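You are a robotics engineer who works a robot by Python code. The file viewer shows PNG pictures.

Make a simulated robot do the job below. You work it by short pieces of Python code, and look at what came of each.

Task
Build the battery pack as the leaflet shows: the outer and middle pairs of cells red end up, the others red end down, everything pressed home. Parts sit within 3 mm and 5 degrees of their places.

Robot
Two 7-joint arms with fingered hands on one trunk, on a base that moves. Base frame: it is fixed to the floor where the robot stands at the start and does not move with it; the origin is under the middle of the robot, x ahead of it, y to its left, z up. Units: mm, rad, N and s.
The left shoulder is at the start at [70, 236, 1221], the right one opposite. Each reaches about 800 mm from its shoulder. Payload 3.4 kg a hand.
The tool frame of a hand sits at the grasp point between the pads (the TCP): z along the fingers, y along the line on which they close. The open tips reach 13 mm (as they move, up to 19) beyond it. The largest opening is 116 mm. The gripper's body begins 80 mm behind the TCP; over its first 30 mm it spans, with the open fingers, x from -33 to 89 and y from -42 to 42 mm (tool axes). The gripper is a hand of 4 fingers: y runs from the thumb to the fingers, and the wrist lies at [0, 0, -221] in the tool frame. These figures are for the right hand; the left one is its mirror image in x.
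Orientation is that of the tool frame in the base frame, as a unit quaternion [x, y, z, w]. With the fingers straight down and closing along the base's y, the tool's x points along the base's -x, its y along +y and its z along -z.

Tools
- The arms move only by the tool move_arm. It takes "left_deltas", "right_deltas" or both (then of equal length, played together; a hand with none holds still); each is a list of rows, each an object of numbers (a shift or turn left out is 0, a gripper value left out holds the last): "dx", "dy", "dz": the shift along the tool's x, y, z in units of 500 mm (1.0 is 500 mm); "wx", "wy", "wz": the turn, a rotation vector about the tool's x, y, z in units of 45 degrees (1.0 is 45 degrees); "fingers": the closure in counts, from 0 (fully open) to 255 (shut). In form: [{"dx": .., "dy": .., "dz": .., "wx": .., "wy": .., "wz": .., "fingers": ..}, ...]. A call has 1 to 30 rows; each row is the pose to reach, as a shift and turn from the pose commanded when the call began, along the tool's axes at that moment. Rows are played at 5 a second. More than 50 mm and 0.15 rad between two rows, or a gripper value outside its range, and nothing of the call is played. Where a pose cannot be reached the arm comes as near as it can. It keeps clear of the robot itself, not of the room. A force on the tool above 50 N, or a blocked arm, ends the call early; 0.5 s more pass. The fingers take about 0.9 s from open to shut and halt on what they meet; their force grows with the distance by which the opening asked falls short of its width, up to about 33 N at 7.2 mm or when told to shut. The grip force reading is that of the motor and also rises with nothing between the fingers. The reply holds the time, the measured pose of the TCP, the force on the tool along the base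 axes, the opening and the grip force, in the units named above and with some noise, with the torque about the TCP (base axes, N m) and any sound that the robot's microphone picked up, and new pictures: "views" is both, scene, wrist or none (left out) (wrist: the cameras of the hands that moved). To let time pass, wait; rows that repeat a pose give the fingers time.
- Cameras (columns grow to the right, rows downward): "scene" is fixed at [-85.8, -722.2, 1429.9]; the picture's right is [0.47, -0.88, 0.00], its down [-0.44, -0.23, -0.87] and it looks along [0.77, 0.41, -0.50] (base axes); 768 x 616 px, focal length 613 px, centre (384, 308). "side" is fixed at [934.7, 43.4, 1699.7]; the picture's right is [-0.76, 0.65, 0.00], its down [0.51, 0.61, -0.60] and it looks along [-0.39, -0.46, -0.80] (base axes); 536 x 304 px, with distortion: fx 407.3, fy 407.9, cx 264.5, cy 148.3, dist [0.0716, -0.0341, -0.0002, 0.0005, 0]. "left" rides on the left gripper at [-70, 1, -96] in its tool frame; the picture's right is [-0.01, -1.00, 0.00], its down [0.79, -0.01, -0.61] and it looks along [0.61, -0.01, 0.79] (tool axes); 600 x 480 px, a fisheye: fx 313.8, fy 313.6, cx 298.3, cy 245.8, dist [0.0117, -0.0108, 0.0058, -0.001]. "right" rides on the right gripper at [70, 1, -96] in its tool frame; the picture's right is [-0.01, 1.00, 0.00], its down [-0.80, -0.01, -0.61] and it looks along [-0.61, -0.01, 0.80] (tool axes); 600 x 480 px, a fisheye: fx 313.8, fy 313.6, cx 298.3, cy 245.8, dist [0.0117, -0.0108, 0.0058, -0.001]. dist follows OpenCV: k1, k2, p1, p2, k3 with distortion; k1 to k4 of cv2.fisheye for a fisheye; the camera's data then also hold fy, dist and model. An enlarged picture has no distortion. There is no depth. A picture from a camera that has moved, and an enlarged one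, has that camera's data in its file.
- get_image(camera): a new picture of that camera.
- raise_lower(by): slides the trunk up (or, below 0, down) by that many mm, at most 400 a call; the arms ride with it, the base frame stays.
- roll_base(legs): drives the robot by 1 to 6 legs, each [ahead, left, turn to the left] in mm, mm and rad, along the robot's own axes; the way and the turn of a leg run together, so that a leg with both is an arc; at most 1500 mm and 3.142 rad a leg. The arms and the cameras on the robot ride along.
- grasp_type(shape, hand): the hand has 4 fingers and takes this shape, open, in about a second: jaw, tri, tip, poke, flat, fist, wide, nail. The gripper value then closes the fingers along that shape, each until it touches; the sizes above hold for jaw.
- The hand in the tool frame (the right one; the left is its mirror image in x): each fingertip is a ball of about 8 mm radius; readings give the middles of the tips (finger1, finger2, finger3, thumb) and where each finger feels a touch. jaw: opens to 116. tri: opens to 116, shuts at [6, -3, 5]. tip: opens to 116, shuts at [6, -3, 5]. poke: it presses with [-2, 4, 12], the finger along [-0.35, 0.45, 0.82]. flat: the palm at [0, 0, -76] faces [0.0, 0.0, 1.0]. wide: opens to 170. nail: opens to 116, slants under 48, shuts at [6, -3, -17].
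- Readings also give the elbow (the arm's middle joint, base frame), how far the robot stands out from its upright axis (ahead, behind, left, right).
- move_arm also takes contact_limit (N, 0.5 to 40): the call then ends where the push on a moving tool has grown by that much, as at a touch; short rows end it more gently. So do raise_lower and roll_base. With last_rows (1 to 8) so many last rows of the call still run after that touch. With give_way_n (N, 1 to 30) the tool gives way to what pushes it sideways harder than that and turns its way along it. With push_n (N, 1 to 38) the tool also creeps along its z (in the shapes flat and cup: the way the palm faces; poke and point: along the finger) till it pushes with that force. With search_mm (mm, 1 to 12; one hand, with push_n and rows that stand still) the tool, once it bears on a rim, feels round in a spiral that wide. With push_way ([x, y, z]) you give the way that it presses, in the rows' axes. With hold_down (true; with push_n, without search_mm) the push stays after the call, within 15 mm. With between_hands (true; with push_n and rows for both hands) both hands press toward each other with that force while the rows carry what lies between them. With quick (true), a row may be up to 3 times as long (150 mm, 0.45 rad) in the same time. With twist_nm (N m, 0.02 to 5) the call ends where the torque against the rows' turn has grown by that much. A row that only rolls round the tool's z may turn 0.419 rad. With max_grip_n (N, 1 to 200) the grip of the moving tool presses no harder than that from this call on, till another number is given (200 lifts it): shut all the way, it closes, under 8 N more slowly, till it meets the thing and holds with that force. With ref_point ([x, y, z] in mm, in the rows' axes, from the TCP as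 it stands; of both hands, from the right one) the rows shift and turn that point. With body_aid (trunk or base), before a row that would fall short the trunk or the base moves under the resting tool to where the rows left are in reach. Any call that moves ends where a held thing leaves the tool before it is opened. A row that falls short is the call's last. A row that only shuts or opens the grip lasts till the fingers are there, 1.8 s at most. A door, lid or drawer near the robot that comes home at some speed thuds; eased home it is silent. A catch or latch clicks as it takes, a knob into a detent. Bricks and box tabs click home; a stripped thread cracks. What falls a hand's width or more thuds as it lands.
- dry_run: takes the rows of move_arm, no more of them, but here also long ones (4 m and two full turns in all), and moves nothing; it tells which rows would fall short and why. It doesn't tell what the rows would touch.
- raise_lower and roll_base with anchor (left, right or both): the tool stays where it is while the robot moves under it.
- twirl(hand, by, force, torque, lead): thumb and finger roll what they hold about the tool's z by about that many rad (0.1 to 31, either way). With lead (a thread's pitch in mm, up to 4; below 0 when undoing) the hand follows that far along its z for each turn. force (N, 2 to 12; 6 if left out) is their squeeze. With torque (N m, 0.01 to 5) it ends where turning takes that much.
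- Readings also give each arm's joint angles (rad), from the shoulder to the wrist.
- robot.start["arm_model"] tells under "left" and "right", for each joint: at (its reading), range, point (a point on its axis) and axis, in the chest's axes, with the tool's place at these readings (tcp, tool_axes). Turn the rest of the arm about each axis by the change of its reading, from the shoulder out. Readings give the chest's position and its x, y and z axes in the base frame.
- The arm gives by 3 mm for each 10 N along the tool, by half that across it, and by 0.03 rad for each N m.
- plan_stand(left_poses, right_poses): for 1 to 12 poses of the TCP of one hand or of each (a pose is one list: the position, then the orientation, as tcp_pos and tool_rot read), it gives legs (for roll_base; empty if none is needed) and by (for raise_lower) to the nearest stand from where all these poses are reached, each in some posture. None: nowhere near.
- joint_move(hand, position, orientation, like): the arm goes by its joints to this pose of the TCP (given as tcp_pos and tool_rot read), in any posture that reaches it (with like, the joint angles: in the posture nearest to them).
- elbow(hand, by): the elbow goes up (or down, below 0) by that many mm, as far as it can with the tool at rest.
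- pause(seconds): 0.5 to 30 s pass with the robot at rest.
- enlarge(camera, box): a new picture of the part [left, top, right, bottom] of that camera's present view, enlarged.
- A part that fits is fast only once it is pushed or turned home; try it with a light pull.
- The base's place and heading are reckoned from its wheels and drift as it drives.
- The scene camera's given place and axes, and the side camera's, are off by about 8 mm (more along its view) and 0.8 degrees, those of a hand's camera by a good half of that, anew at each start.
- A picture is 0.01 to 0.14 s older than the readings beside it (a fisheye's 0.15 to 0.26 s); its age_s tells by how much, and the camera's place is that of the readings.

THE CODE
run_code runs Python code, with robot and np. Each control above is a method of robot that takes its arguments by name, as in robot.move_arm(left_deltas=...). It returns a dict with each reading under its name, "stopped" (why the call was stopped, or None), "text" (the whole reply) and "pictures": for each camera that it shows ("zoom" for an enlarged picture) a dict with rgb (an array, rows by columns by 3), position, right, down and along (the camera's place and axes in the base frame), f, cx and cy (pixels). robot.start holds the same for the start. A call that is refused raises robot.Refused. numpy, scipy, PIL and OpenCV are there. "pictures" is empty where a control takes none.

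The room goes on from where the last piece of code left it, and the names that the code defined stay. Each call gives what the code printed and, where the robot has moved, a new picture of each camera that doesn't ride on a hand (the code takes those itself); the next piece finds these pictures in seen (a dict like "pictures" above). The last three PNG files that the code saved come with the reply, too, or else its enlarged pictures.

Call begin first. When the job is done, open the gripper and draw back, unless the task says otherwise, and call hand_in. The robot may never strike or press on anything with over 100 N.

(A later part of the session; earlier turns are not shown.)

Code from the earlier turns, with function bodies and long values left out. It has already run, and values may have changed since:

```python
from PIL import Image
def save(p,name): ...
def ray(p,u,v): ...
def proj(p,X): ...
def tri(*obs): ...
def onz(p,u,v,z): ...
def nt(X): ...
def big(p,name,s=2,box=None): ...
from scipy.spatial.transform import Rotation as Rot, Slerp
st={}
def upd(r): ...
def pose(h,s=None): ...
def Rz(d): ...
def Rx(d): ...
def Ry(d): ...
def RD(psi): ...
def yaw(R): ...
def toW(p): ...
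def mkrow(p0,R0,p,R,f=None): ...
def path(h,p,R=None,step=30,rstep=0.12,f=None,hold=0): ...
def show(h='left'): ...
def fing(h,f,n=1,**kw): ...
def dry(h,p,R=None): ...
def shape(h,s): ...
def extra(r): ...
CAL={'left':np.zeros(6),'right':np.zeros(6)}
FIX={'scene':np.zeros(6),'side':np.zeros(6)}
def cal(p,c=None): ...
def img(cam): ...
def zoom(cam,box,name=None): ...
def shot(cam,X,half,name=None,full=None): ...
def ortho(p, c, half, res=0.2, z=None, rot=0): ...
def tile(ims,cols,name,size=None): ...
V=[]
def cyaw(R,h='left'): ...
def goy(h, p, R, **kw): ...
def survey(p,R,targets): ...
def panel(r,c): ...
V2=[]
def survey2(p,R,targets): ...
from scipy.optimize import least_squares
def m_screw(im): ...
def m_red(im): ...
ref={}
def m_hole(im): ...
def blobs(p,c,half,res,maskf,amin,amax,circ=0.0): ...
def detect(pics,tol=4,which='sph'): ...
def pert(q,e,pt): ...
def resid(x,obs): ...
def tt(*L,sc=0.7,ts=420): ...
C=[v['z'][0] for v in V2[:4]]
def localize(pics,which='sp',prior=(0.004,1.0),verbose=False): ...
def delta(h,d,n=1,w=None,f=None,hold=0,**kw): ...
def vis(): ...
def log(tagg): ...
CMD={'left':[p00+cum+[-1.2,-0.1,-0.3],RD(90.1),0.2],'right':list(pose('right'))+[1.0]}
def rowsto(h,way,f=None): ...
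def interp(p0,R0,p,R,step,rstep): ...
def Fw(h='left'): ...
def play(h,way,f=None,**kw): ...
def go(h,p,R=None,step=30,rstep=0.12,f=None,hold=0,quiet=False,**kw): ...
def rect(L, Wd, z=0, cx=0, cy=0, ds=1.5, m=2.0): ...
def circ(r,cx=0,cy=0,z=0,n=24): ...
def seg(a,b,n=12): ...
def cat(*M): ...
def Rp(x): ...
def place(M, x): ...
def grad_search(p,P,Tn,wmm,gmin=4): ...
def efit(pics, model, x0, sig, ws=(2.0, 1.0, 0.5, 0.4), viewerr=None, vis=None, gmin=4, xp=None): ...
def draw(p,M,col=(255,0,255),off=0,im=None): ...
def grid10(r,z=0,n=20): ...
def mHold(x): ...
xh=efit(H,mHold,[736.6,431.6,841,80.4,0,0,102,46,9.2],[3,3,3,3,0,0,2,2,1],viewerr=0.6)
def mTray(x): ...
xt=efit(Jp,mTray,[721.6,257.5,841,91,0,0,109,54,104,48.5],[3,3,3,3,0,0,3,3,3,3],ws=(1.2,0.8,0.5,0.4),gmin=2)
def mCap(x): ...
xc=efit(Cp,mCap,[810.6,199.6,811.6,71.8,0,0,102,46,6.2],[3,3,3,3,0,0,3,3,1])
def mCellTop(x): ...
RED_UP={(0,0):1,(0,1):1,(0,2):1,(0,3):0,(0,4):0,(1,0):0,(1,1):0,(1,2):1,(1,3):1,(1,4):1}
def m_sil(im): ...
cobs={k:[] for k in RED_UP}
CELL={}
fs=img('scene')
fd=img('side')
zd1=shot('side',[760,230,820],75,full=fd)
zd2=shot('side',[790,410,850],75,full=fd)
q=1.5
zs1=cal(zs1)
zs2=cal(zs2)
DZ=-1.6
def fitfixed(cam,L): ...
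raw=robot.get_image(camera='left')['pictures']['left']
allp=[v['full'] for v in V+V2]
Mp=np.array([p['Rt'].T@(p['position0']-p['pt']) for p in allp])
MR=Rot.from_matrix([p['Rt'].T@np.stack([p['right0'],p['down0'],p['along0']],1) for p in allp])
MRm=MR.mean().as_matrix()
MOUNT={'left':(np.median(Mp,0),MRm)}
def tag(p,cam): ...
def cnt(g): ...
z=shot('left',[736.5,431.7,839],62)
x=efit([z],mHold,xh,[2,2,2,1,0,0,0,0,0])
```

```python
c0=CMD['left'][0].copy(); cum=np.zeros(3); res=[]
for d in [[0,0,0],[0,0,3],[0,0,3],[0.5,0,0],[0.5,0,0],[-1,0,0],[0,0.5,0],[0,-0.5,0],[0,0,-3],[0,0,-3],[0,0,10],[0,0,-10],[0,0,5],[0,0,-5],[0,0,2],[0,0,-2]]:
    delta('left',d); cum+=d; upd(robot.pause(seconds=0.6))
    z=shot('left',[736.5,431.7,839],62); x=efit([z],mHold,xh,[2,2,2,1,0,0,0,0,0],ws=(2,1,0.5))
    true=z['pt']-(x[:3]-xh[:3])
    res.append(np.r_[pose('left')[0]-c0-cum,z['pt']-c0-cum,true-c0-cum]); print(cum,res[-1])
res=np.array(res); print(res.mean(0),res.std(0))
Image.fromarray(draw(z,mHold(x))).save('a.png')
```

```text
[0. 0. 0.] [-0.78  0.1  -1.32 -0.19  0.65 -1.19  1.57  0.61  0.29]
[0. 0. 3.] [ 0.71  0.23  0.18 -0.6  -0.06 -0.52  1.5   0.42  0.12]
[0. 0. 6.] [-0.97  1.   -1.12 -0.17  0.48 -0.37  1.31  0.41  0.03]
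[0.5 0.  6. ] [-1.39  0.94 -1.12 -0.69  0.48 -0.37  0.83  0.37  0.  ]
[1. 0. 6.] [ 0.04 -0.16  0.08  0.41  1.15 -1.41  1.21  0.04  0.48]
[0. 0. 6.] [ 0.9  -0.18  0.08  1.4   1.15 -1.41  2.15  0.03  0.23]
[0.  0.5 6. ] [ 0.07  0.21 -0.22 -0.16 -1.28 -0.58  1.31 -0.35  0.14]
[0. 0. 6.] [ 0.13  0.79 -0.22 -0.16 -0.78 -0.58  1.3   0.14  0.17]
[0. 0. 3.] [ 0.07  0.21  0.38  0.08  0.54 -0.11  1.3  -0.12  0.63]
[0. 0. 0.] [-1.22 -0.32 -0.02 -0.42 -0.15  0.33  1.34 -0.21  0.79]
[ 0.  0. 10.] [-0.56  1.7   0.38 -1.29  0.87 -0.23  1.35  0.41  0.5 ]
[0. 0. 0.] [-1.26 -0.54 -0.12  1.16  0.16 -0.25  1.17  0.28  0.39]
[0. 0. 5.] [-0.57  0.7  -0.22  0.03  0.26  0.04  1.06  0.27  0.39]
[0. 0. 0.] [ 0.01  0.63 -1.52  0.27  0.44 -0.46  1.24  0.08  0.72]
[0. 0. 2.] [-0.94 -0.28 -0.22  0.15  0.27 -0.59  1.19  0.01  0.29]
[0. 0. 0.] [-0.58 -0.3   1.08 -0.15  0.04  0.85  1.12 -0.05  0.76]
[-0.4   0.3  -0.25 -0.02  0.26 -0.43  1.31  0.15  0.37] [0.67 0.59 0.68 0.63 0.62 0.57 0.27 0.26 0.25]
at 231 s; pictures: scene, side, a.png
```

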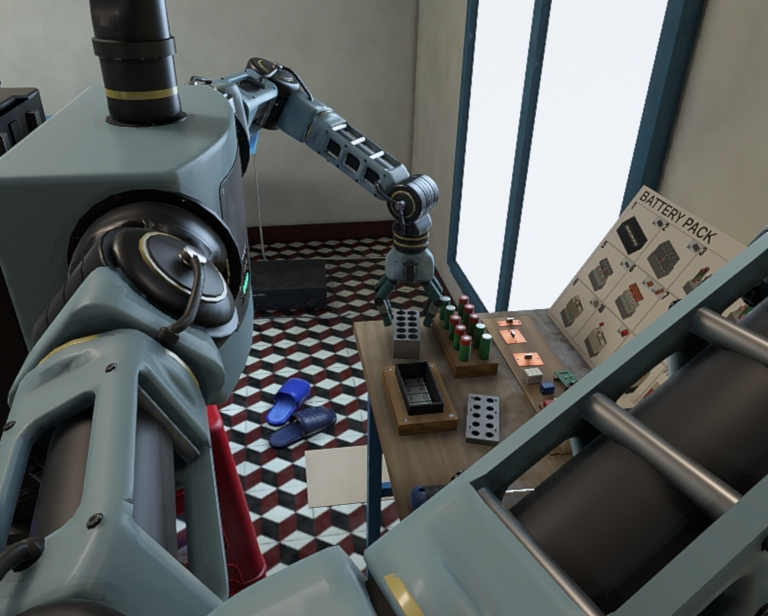

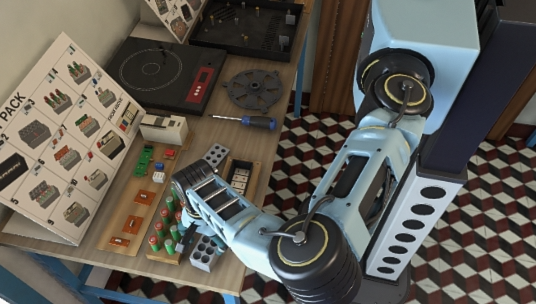

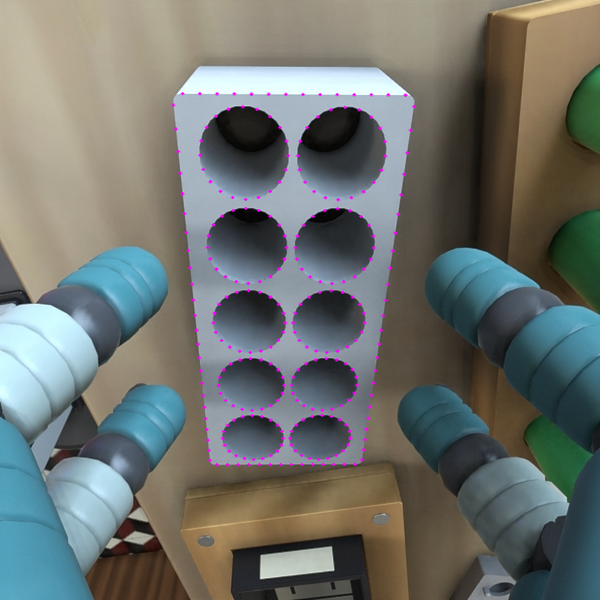

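```python
def tag(p,cam):
    p['cam']=cam
    M=np.stack([p['right'],p['down'],p['along']],1); U,_,Vt=np.linalg.svd(M); M=U@Vt
    p['right'],p['down'],p['along']=M.T
    for k in('position','right','down','along'): p[k+'0']=p[k].copy()
    if cam in MOUNT:
        p['Rt']=M@MOUNT[cam][1].T; p['ptr']=p['position0']-p['Rt']@MOUNT[cam][0]
        p['pt']=CMD[cam][0].copy() if np.linalg.norm(CMD[cam][0]-p['ptr'])<3.5 else p['ptr']
        p['position0']=p['pt']+p['Rt']@MOUNT[cam][0]
    elif cam in CAL: p['pt'],p['Rt']=pose(cam)
    return cal(p)
def play(h,way,f=None,**kw):
    r=upd(robot.move_arm(**{h+'_deltas':rowsto(h,way,f)},**kw)); extra(r)
    pm,Rm=pose(h); p,R=way[-1]; var=CMD[h][2]; F=Fw(h); Fn=np.linalg.norm(F)
    if r['stopped'] or 'push_n' in kw or 'give_way_n' in kw or 'out of reach' in r['text']:
        Ft=Rm.T@F; give=Rm@(Ft*[0.15,0.15,0.3]) if Fn>2 else 0
        pe=pm-give
        if 'search_mm' in kw or 'give_way_n' in kw or 'out of reach' in r['text']: CMD[h]=[pe,R if np.linalg.norm(Rot.from_matrix(R.T@Rm).as_rotvec())<0.03 and 'give_way_n' not in kw else Rm,0.8]
        else:
            d=p-CMD[h][0]
            if np.linalg.norm(d)<1e-6 or 'push_n' in kw:
                d=R@np.array(kw.get('push_way',[0,0,1.]),float); base=p
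            else: base=CMD[h][0]
            d=d/np.linalg.norm(d); pn=base+d*((pe-base)@d)
            same=np.linalg.norm(Rot.from_matrix(R.T@CMD[h][1]).as_rotvec())<0.01
            CMD[h]=[pn if np.linalg.norm(pn-pe)<3 else pe,R if same else Rm,0.5]
    else:
        dist=np.linalg.norm(p-CMD[h][0]); var+=(0.002*dist)**2
        if dist>28 and Fn<2.5:
            K=var/(var+0.45); p=p+K*(pm-p); var*=1-K
            R=Rot.from_rotvec(0.4*Rot.from_matrix(Rm@R.T).as_rotvec()).as_matrix()@R
        CMD[h]=[np.array(p),R,var]
    return r
def wait(s=0.5): r=upd(robot.pause(seconds=s)); extra(r); return r
def here(h='left'): return CMD[h][0].copy()
def rel(d,h='left',**kw): return go(h,here(h)+np.array(d,float),**kw)
z=shot('left',[736.5,431.7,839],62); x=efit([z],mHold,xh,[2,2,2,1,0,0,0,0,0]); print(x)
go('left',[x[0],x[1],x[2]-6+5],RD(x[3]),step=3,contact_limit=4)
fing('left',255,max_grip_n=20); wait(); show(); print(st['left_fingertips'])
shot('scene',[750,430,850],70,'b.png')
z=shot('left',[736.5,431.7,839],62); x1=efit([z],mHold,x,[2,2,2,1,2,2,0,0,0]); print(x1,efit.q,here())
rel([0,0,20],step=4); wait(); show()
z=shot('left',here(),62); x2=efit([z],mHold,x1+[0,0,20,0,0,0,0,0,0],[2,2,2,1,2,2,0,0,0]); print(x2,efit.q,here())
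Image.fromarray(draw(z,mHold(x2))).save('a.png')
```

```text
[735.36 431.74 838.18  80.06   0.     0.   102.47  46.88   9.02]
left p [734.15 431.89 836.8 ] yaw 80.0 z [-0.   -0.01 -1.  ] F [0.14 0.02 0.8 ] gap 54.9 grip 0.0 stop None
   >> left_touch: [[-18.4, 24.1, 5.0], [19.3, 24.2, 4.5], [19.0, -24.1, 4.0], [-18.1, -23.7, 3.7]]
   >> left_touch: [[-18.7, 24.5, 5.1], [18.1, 24.4, 5.6], [19.1, -23.5, 4.2], [-19.3, -23.4, 4.2]]
left p [734.15 431.89 836.4 ] yaw 80.0 z [-0.   -0.01 -1.  ] F [ 0.18 -0.26  0.2 ] gap 42.5 grip 20.0 stop None
[[-19.3, 29.2, 4.8], [19.0, 29.4, 4.3], [19.4, -29.3, 3.7], [-18.7, -27.9, 4.2]]
[734.7  431.93 838.5   80.36   0.24  -0.54 102.47  46.88   9.02] (258, 0.97) [735.36 431.74 837.18]
   >> left_touch: [[-19.8, 23.6, 5.2], [19.5, 23.7, 4.4], [19.0, -24.6, 3.9], [-19.0, -24.3, 4.4]]
left p [735.67 432.23 857.1 ] yaw 80.0 z [-0.   -0.01 -1.  ] F [-0.13 -0.66 -0.6 ] gap 42.5 grip 20.1 stop None
   >> left_touch: [[-19.2, 23.7, 4.9], [19.2, 24.5, 4.6], [18.7, -24.3, 3.7], [-19.1, -24.2, 4.6]]
left p [735.53 432.21 857.3 ] yaw 80.0 z [-0.   -0.01 -1.  ] F [-0.18  0.26 -0.2 ] gap 42.5 grip 20.3 stop None
[734.7  431.93 858.51  80.39   0.22  -0.62 102.47  46.88   9.02] (260, 0.95) [735.36 431.74 857.18]
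at 237 s; pictures: scene, side, b.png, a.png
```

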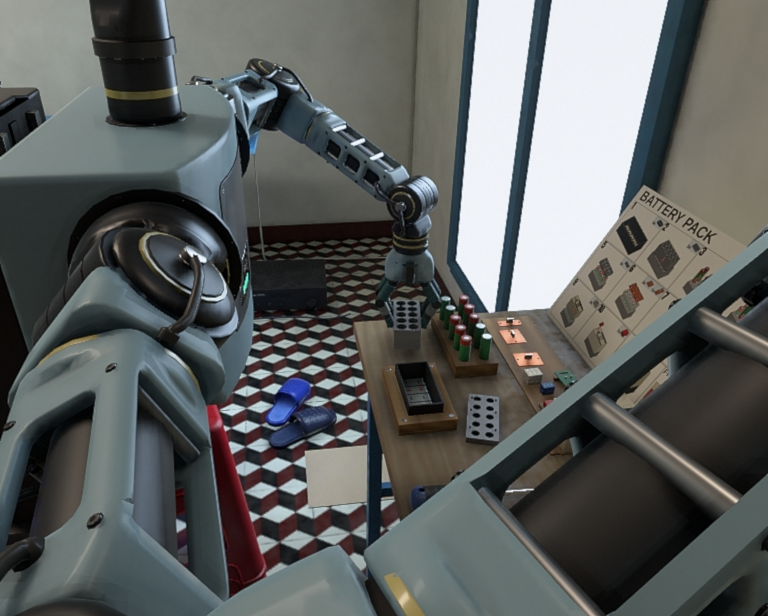

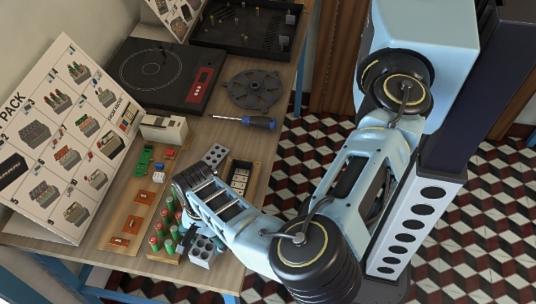

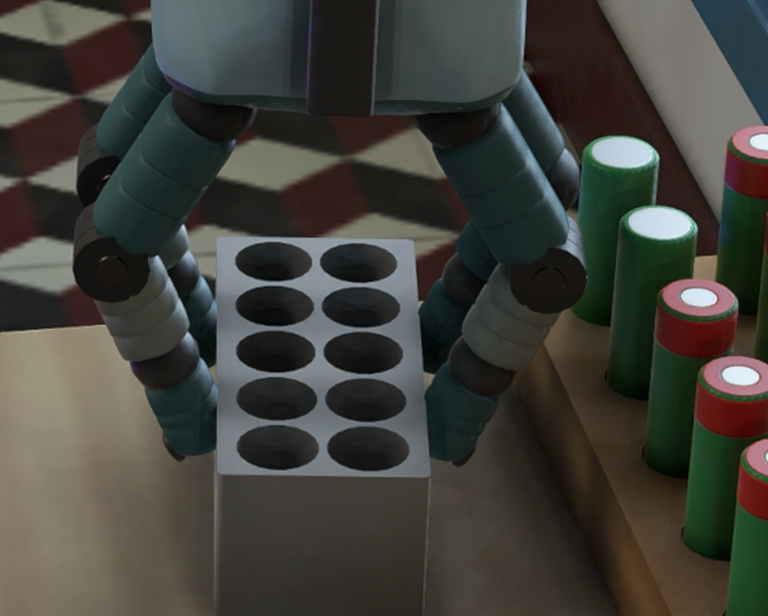

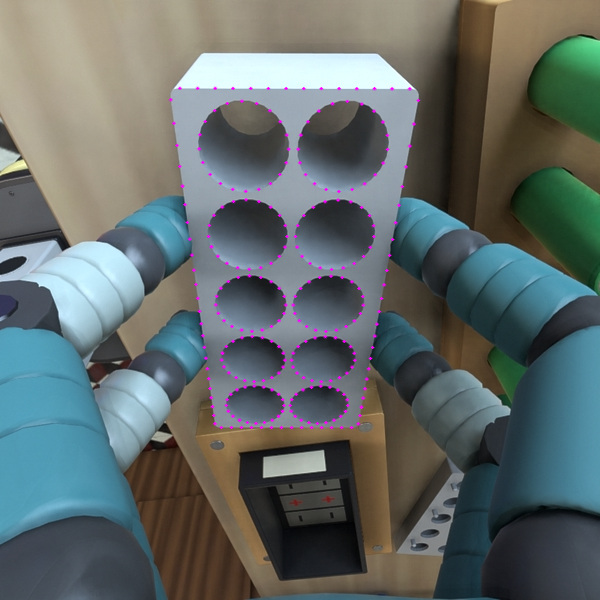

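```python
JX=np.array([721.59,257.41,xt[2],90.91,0,0])
def toJ(X): return (np.array(X)-JX[:3])@Rp(JX)
SCR=[toJ(ref['s%d'%i]) for i in range(4)]; print(SCR)
def mJig(x): return place(cat(rect(109.5,53.7,m=3),rect(104.5,48.2),*[circ(3.25,*s,n=24) for s in SCR]),x)
def boxocc(x,lo,hi):
    R=Rp(x); lo=np.array(lo,float);hi=np.array(hi,float)
    def vis(p,P):
        o=(p['position']-x[:3])@R; d=(P-x[:3])@R-o
        with np.errstate(divide='ignore',invalid='ignore'):
            t1=(lo-o)/d;t2=(hi-o)/d
        tn=np.minimum(t1,t2).max(1);tf=np.maximum(t1,t2).min(1)
        return ~((tn<tf)&(tn<1)&(tf>0))
    return vis
def xof(p,R):  # pose vector from position and matrix
    zv=R[:,2]; w=np.cross([0,0,1.],zv); n=np.linalg.norm(w); w=w/n*np.arcsin(n) if n>1e-9 else w
    Ry_=Rot.from_rotvec(w).as_matrix().T@R
    return np.r_[p,np.degrees(np.arctan2(Ry_[1,0],Ry_[0,0])),np.degrees(w[:2])]
def inhand(x,z): return z['Rt'].T@(x[:3]-z['pt']),z['Rt'].T@Rp(x)
def expect(G,h='left'): return xof(CMD[h][0]+CMD[h][1]@G[0],CMD[h][1]@G[1])
def toolfor(G,x):
    R=Rp(x)@G[1].T; return np.array(x[:3])-R@G[0],R
G=inhand(x2,z)
rel([0,0,40])
p,R=toolfor(G,[721.6,290,890,90.91,0,0]); go('left',p,R); wait()
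z0=shot('left',[721.6,290,850],75)
p,R=toolfor(G,[721.6,257.4,882,90.91,0,0]); go('left',p,R,step=10); wait()
z=shot('left',[721.6,285,850],60)
def mHold(x): return place(cat(rect(102.47,46.88),grid10(9.02),seg([51.23,-20,-39],[51.23,20,-39])),x)
xa=efit([z],mHold,expect(G),[2,2,2,1,2,2]); print('holder',xa,efit.q)
xj=efit([z],mJig,JX,[2,2,1,0.3,0,0],vis=boxocc(xa,[-52,-24.5,-39],[52,24.5,0]),gmin=2); print('jig',xj,efit.q,efit.sd)
im=draw(z,mHold(xa)); im=draw(z,mJig(xj),(0,255,0),im=im); Image.fromarray(im).resize((1200,1200),Image.LANCZOS).save('a.png')
zs=shot('scene',[721.6,245,850],55); im=draw(zs,mHold(xa)); im=draw(zs,mJig(JX),(0,255,0),im=im); Image.fromarray(im).save('b.png')
```

```text
[array([ 63.75, -35.69, -17.4 ]), array([-63.33, -35.9 , -17.45]), array([ 63.67,  35.82, -17.54]), array([-63.55,  35.53, -17.39])]
   >> left_touch: [[-19.1, 24.1, 5.8], [19.9, 24.5, 5.5], [19.2, -23.5, 4.7], [-19.0, -23.4, 4.5]]
left p [736.51 431.84 896.4 ] yaw 80.0 z [-0.   -0.01 -1.  ] F [ 0.66 -0.13  0.3 ] gap 42.5 grip 20.2 stop None
   >> left_touch: [[-19.7, 24.2, 5.3], [18.2, 24.6, 5.4], [18.8, -24.0, 3.3], [-18.6, -23.7, 4.3]]
left p [721.37 289.22 889.1 ] yaw 90.7 z [-0.01 -0.01 -1.  ] F [ 0.03 -0.78 -0.4 ] gap 42.4 grip 20.0 stop None
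   >> left_touch: [[-19.5, 24.2, 4.8], [18.9, 24.2, 4.9], [19.1, -24.0, 3.9], [-19.1, -23.5, 4.2]]
   >> left_touch: [[-18.9, 24.2, 4.4], [18.9, 24.7, 4.2], [19.6, -24.1, 4.4], [-19.1, -23.7, 4.1]]
left p [721.97 257.41 881.3 ] yaw 90.7 z [-0.01 -0.01 -1.  ] F [-0.08  0.06 -0.9 ] gap 42.5 grip 20.5 stop None
   >> left_touch: [[-19.0, 23.5, 4.7], [19.0, 23.8, 4.9], [18.8, -23.2, 4.3], [-18.9, -24.9, 3.9]]
holder [721.8  257.52 882.24  91.13  -0.17   0.44] (203, 0.95)
jig [720.53 256.73 839.35  90.94   0.     0.  ] (83, 0.54) [0.07 0.05 0.23 0.05]
at 242 s; pictures: scene, side, a.png, b.png
```

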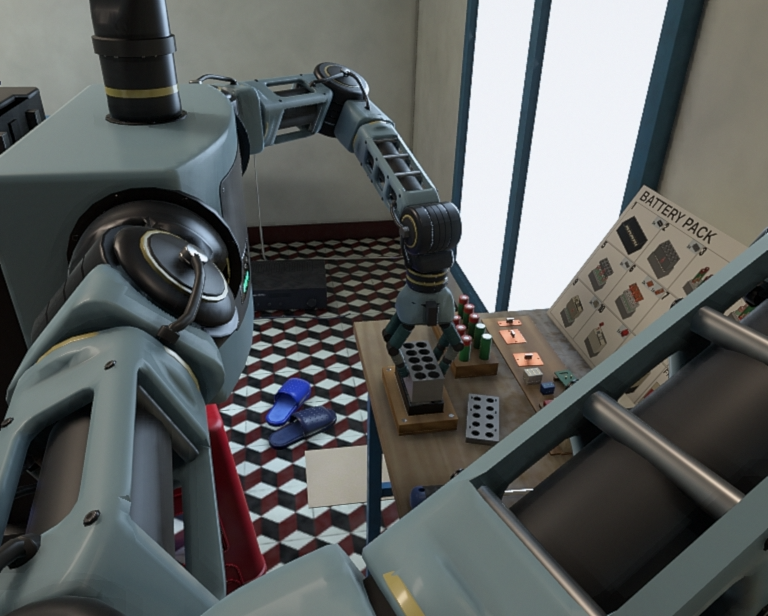

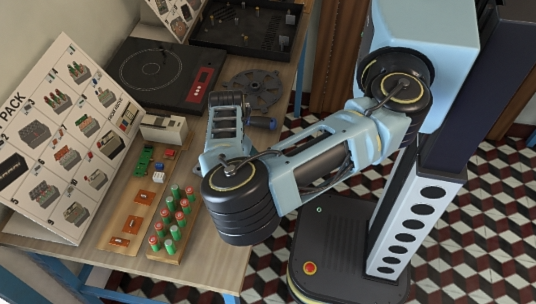

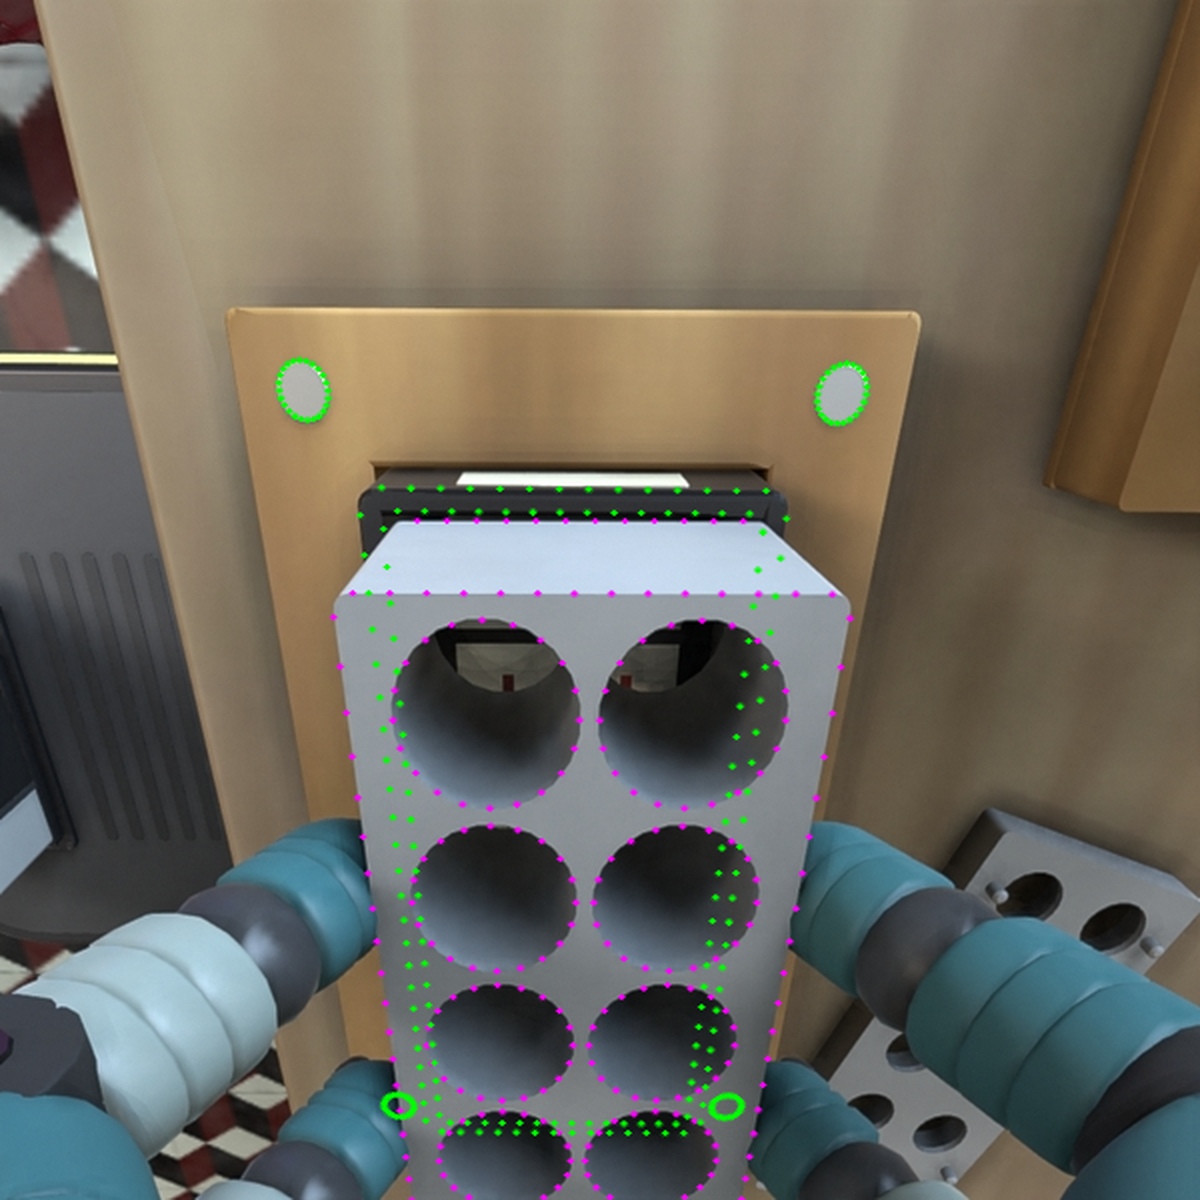

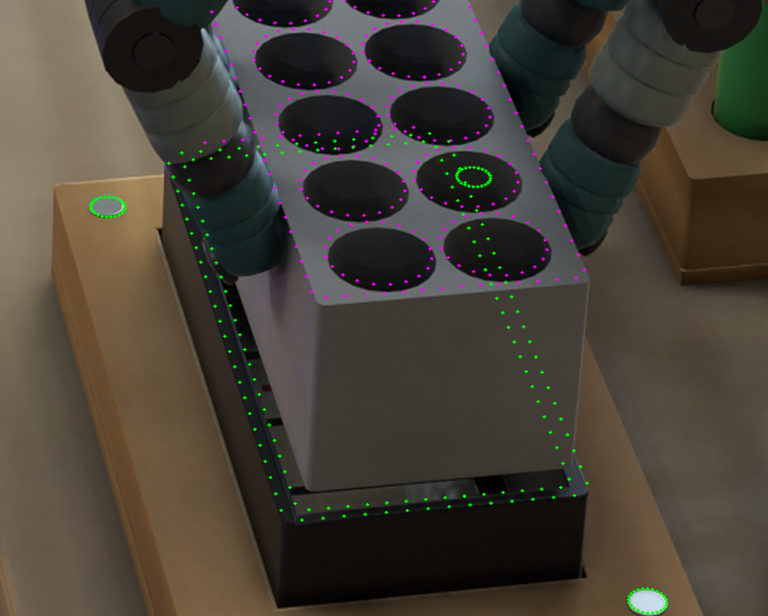

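```python
def extra(r):
    keys=('clock','left_','right_','trunk travel','robot x','stands out','chest','at ','left joints allow','right joints allow')
    for l in r['text'].split('\n'):
        if not l.startswith(keys): print('   >>',l[:230])
G=inhand(xa,z)
p,R=toolfor(G,[xj[0],xj[1],880.5,xj[3],0,0]); go('left',p,R)
p,R=toolfor(G,[xj[0],xj[1],870,xj[3],0,0]); r=go('left',p,R,step=1.5,contact_limit=4)
if not r['stopped']:
    p,R=toolfor(G,[xj[0],xj[1],853.5,xj[3],0,0]); r=go('left',p,R,step=2,contact_limit=6)
wait(); show(); print(here())
z=shot('left',[721.6,275,850],60,'a.png'); zs=shot('scene',[721.6,245,840],55,'b.png')
```

```text
left p [720.85 257.26 877.5 ] yaw 90.7 z [-0.   -0.01 -1.  ] F [0.04 0.22 0.1 ] gap 42.5 grip 19.4 stop None
   >> stopped in row 5 (left hand): the force on the tool changed by as much as was asked; the commanded pose now lies on the row's line, as far along as the tool got
left p [721.63 257.29 876.3 ] yaw 90.7 z [ 0.   -0.01 -1.  ] F [-1.36 -0.47  0.3 ] gap 42.5 grip 19.7 stop stopped in row 5 (left hand): the force on the tool changed by as much as was asked; the commanded pose now lies on the row's line, as far along as the tool got
left p [721.63 257.29 876.3 ] yaw 90.7 z [ 0.   -0.01 -1.  ] F [ 0.11 -0.84  1.  ] gap 42.5 grip 19.9 stop None
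[720.94 256.56 876.3 ]
at 245 s; pictures: scene, side, a.png, b.png
```

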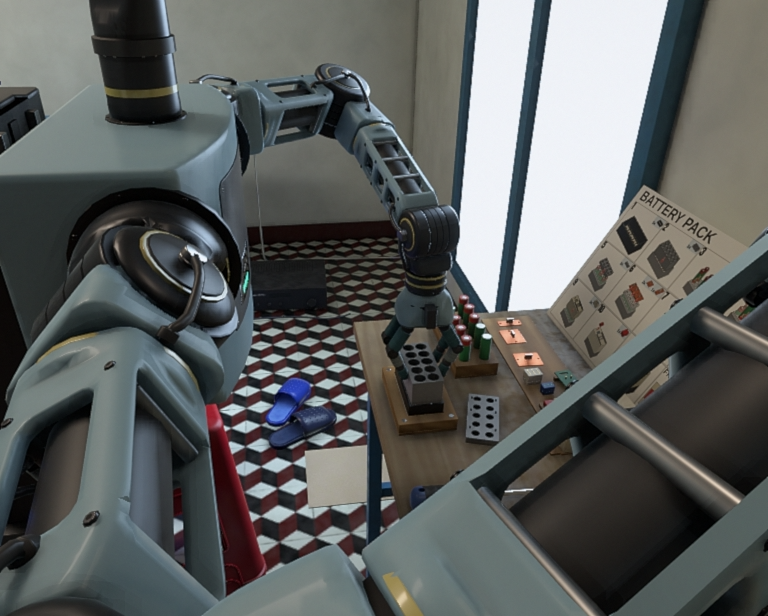

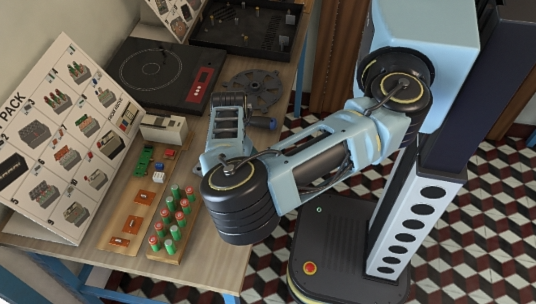

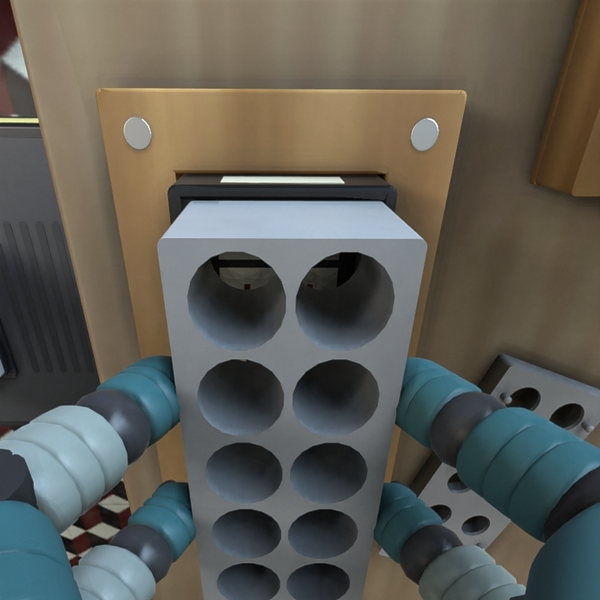

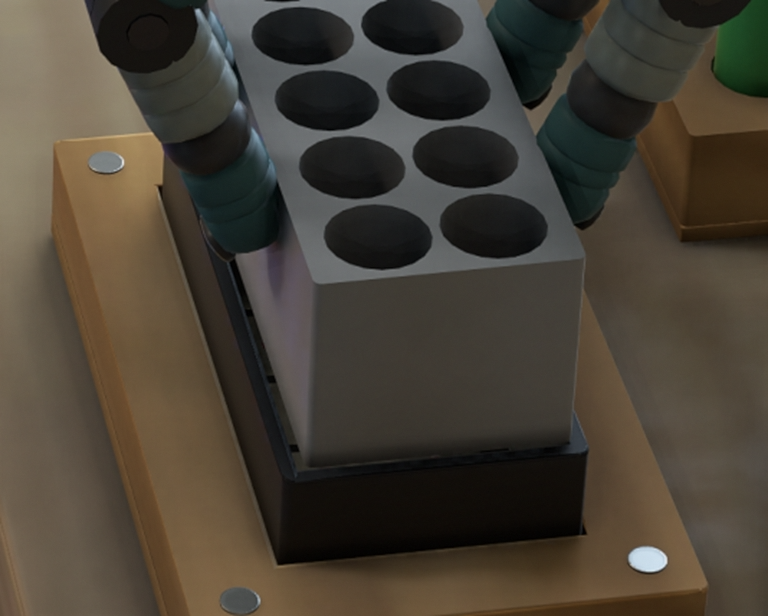

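```python
z=shot('left',[721.6,285,850],60)
xa=efit([z],mHold,expect(G),[2,2,2,1,2,2]); print('holder',xa,efit.q)
xj=efit([z],mJig,JX,[2,2,1,0.3,0,0],vis=boxocc(xa,[-52,-24.5,-39],[52,24.5,0]),gmin=2); print('jig',xj,efit.q,efit.sd)
z2=shot('left',[721.6,308,839],32)
im=draw(z2,mHold(xa)); im=draw(z2,mJig(xj),(0,255,0),im=im); Image.fromarray(im).resize((1200,1200),Image.LANCZOS).save('a.png')
zs=shot('scene',[721.6,225,840],42); 
Image.fromarray((255*(zs['rgb']/255.)**0.6).astype(np.uint8)).resize((1536,1232),Image.LANCZOS).save('b.png')
print(st['left_torque'])
```

```text
holder [720.46 256.73 877.82  91.03   0.03  -0.21] (223, 0.96)
jig [720.61 258.25 838.86  90.91   0.     0.  ] (44, 0.48) [0.13 0.07 0.27 0.1 ]
[-0.07, -0.02, 0.01]
at 245 s; pictures: a.png, b.png
```

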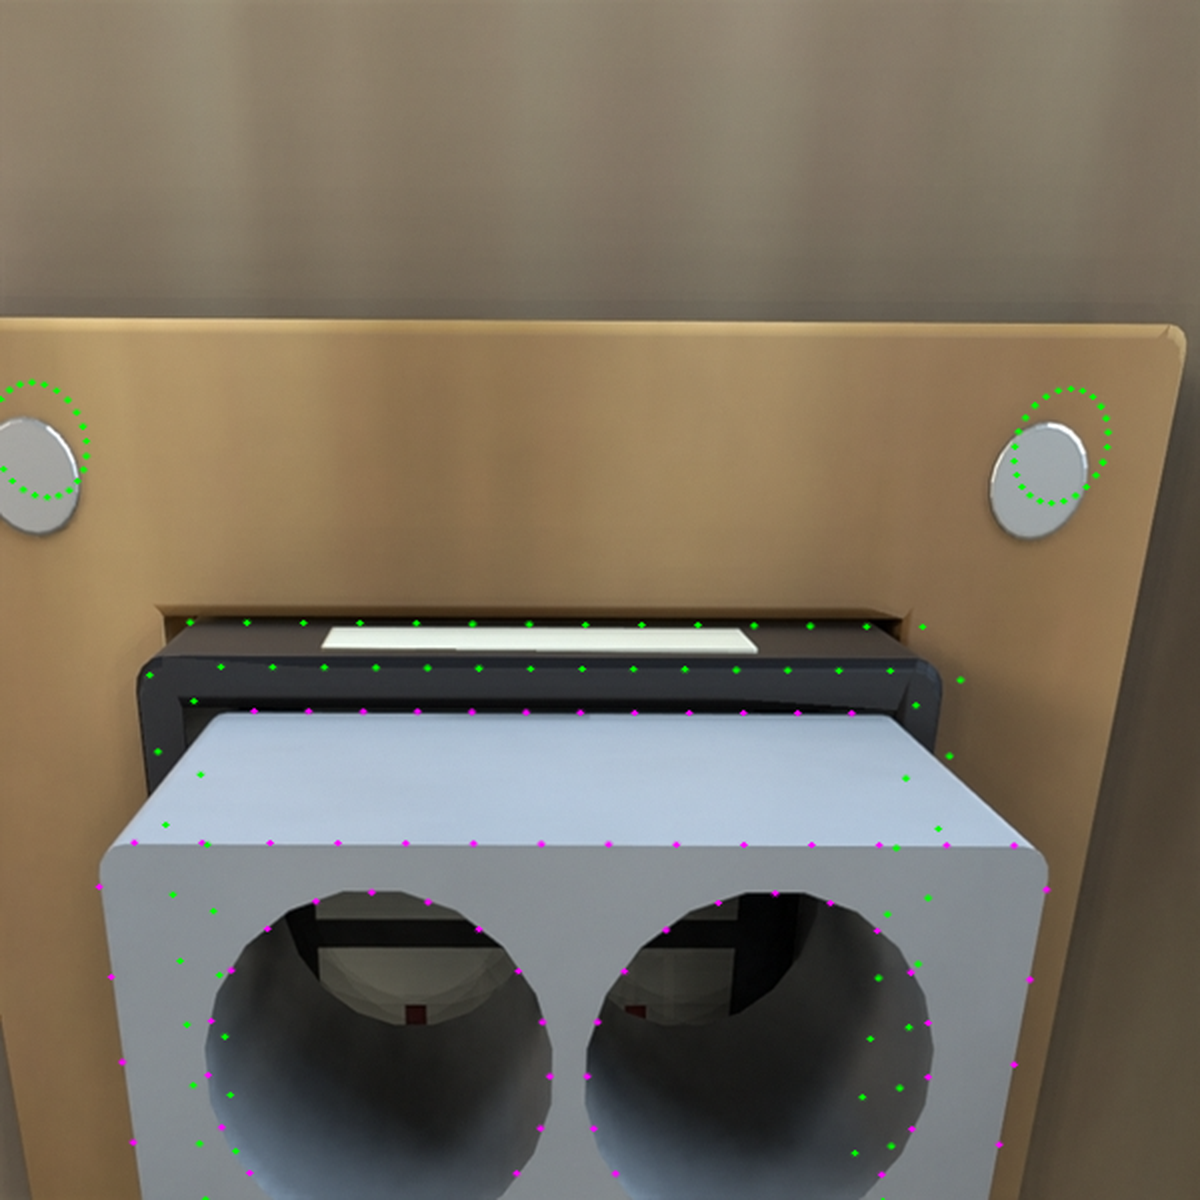

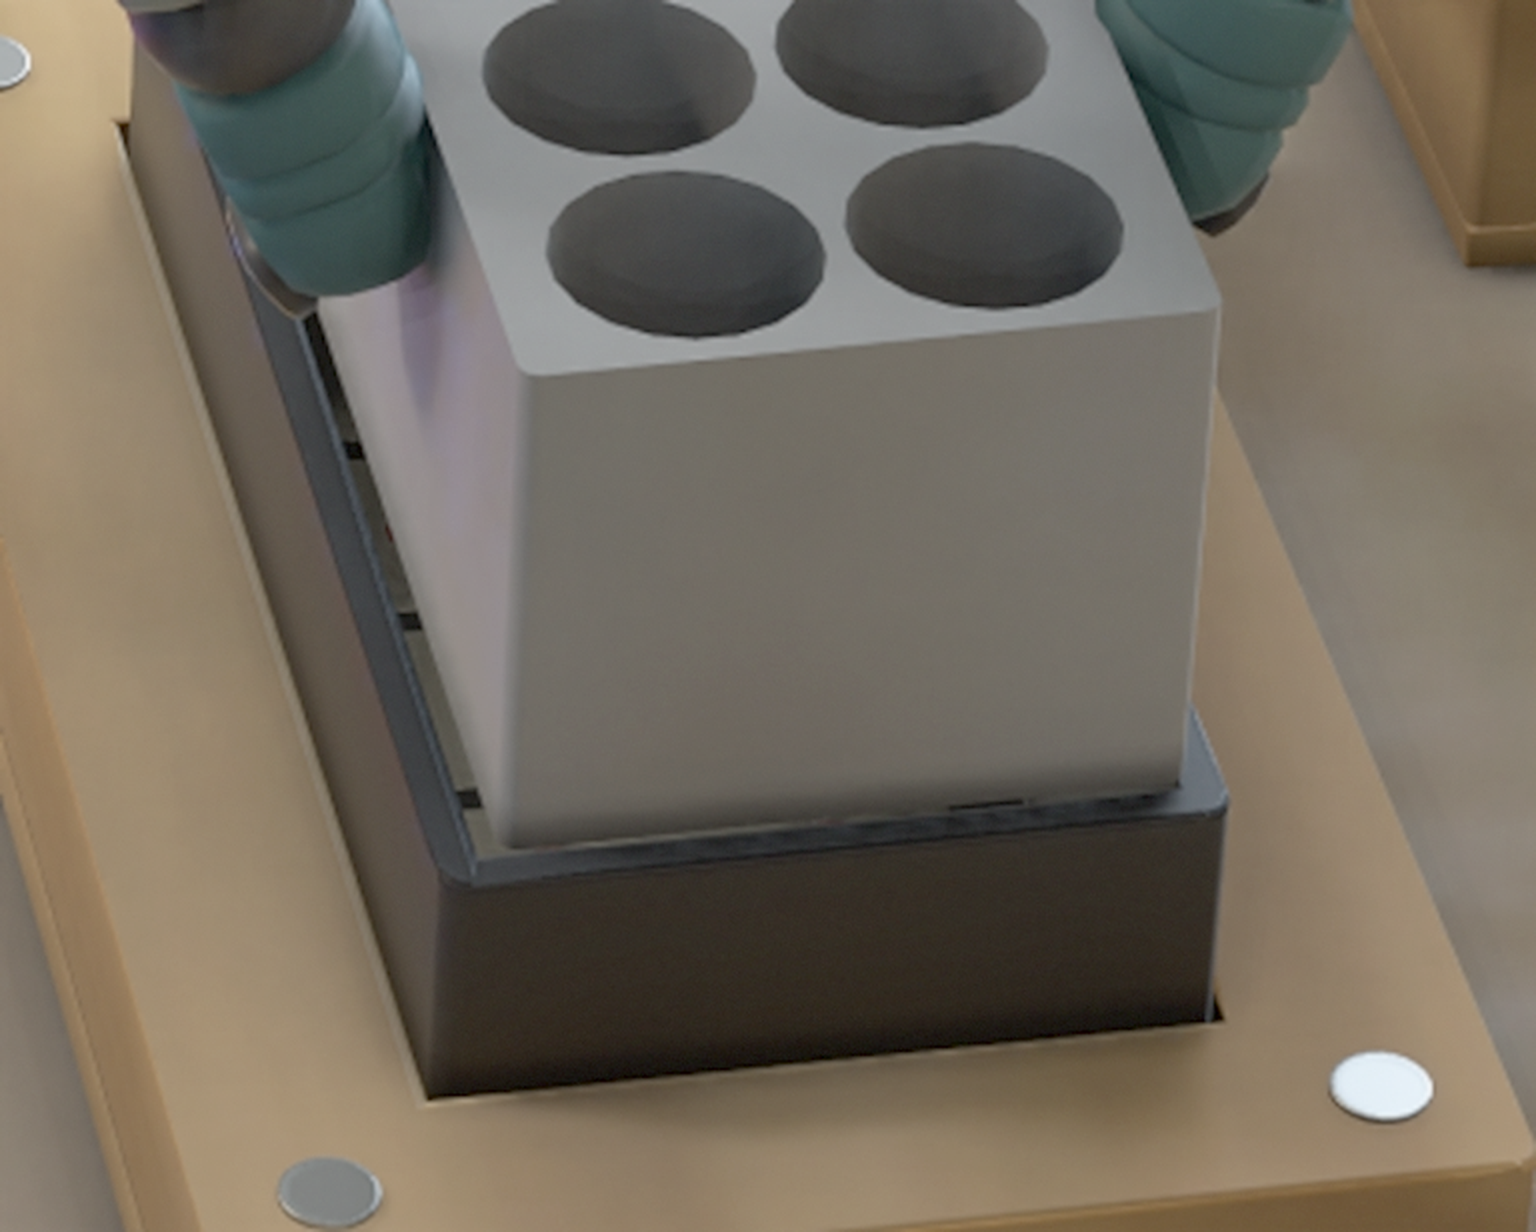

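```python
def mScr(x): return place(cat(*[circ(3.25,*s,n=32) for s in SCR]),x)
def jigfit(z,vis=None,x0=None):
    x0=JX.copy() if x0 is None else x0
    b=blobs(z,[JX[0],JX[1],JX[2]-17.45],80,0.15,m_screw,26,44,0.85); S=place((np.array(SCR),np.array(SCR)),JX)[0]; d=[]
    for X,uv,a in b:
        k=np.argmin(np.linalg.norm(S-X,axis=1))
        if np.linalg.norm(S[k]-X)<4.5: d.append(X-S[k])
    if d: x0=JX.copy(); x0[:2]+=np.mean(d,0)[:2]
    x=efit([z],mScr,x0,[2,2,0.5,0.15,0,0],ws=(1.0,0.5,0.4),vis=vis)
    return x
def holdmeas():
    z=shot('left',[721.6,285,850],60)
    xa=efit([z],mHold,expect(G),[2,2,2,1,2,2]); qa=efit.q
    xj=jigfit(z,boxocc(xa,[-52,-24.5,-39],[52,24.5,0])); 
    bot=xa[:3]+Rp(xa)@[0,0,-39]
    print('bottom',bot,xa[3:],qa,'jig',xj[:4],efit.q,'err',xj[:2]-bot[:2],'cmd',here())
    return z,xa,xj,xj[:2]-bot[:2]
z,xa,xj,e=holdmeas()
rel([e[0],e[1],3]); wait()
z,xa,xj,e=holdmeas()
z2=shot('left',[721.6,308,839],36)
im=draw(z2,mHold(xa)); im=draw(z2,mJig(xj),(0,255,0),im=im); Image.fromarray(im).resize((1200,1200),Image.LANCZOS).save('a.png')
```

```text
bottom [720.61 256.75 838.82] [91.03  0.02 -0.22] (223, 0.97) jig [719.61 256.34 838.84  90.96] (67, 0.67) err [-1.  -0.4] cmd [720.94 256.56 876.3 ]
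left p [721.04 258.   878.9 ] yaw 90.7 z [-0.   -0.01 -1.  ] F [-0.31 -0.9  -0.7 ] gap 42.5 grip 19.9 stop None
bottom [719.5  256.38 841.74] [91.11  0.1  -0.02] (202, 0.94) jig [719.95 256.26 839.05  91.02] (71, 0.56) err [ 0.44 -0.11] cmd [719.94 256.15 879.3 ]
at 246 s; pictures: scene, side, a.png
```

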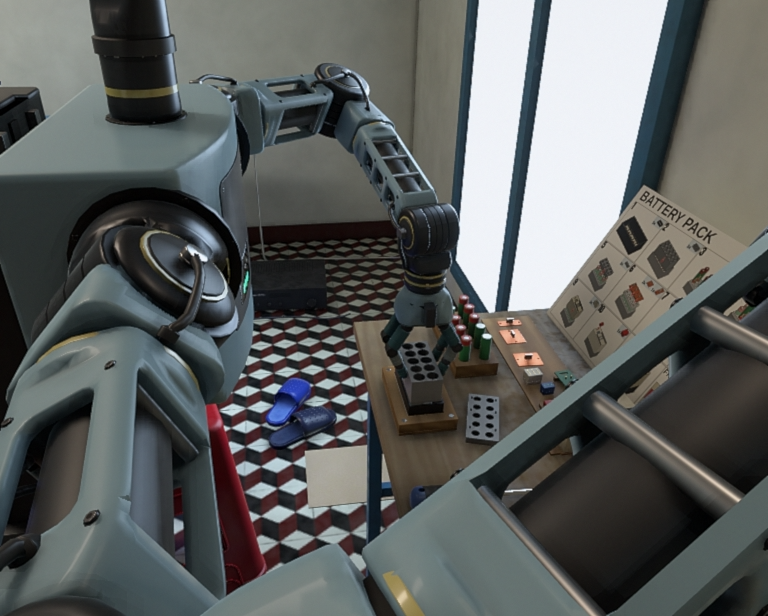

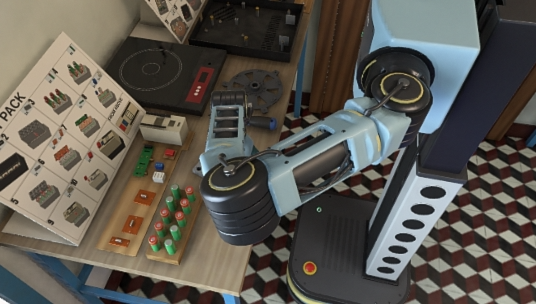

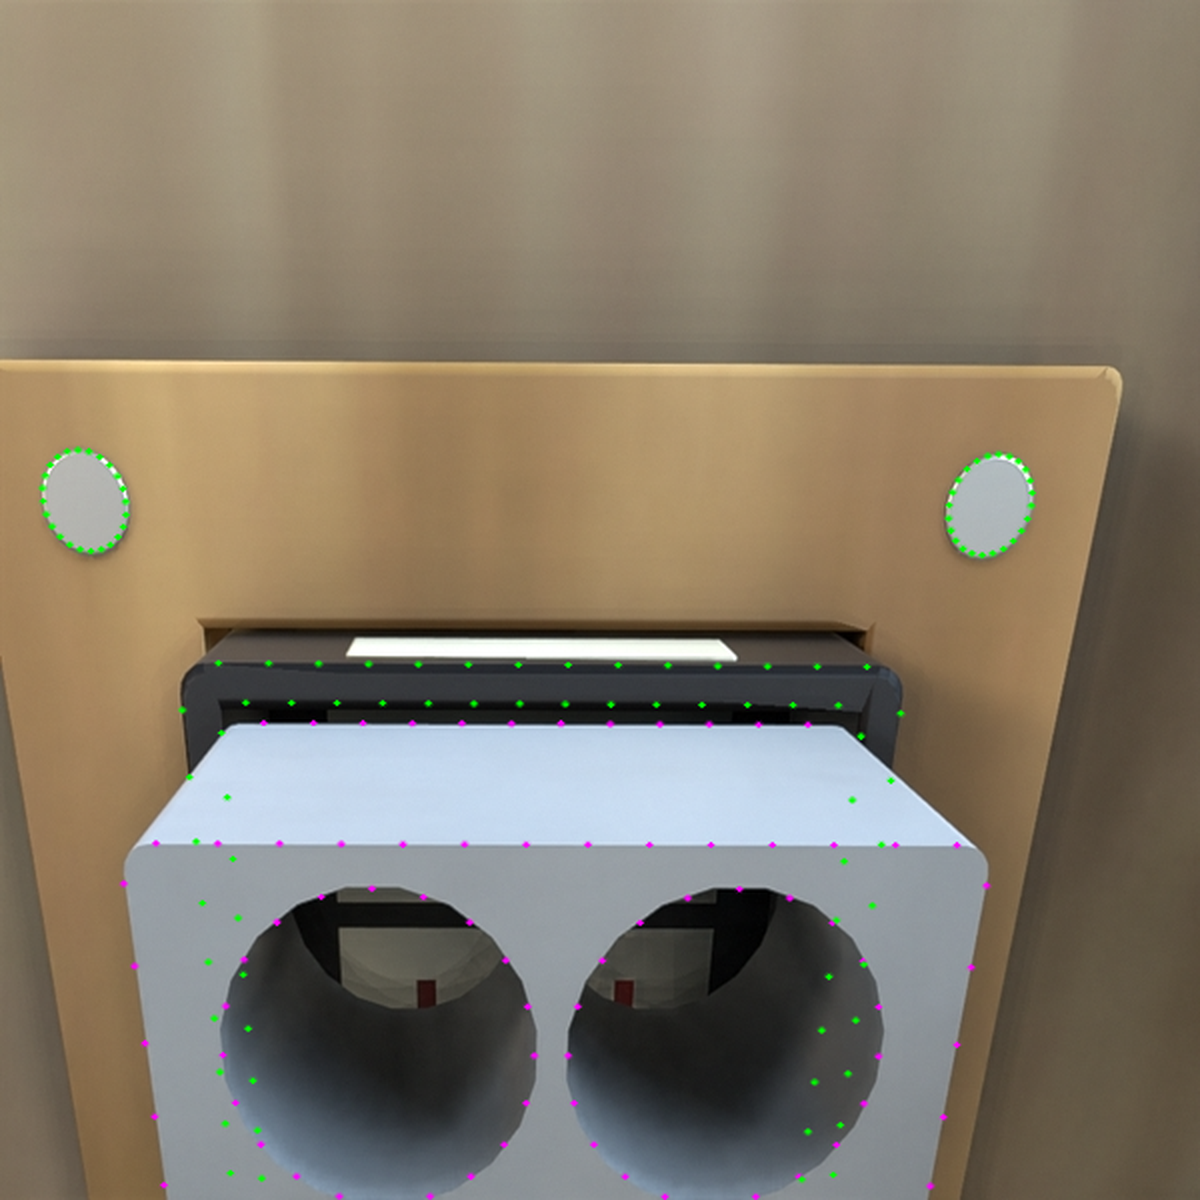

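```python
r=rel([0.25,-0.05,-10],step=1.5,contact_limit=4)
if not r['stopped']:
    r=go('left',[*here()[:2],852.3],step=2,contact_limit=6)
wait(); show(); print(here())
z,xa,xj,e=holdmeas(); save(z,'a.png'); zs=shot('scene',[721.6,245,840],55,'b.png')
```

```text
left p [720.59 257.08 868.1 ] yaw 90.7 z [-0.   -0.01 -1.  ] F [ 0.66 -0.13 -0.6 ] gap 42.5 grip 19.4 stop None
left p [719.77 257.33 852.  ] yaw 90.7 z [-0.   -0.01 -1.  ] F [-0.08  0.06 -0.2 ] gap 42.5 grip 19.7 stop None
left p [719.71 257.25 852.  ] yaw 90.7 z [-0.   -0.01 -1.  ] F [-0.38  0.16 -0.9 ] gap 42.5 grip 19.9 stop None
[720.19 256.1  852.3 ]
bottom [719.78 256.22 814.6 ] [91.03  0.03 -0.08] (280, 0.91) jig [720.41 256.51 838.47  90.91] (110, 0.65) err [0.62 0.3 ] cmd [720.19 256.1  852.3 ]
at 251 s; pictures: scene, side, a.png, b.png
```

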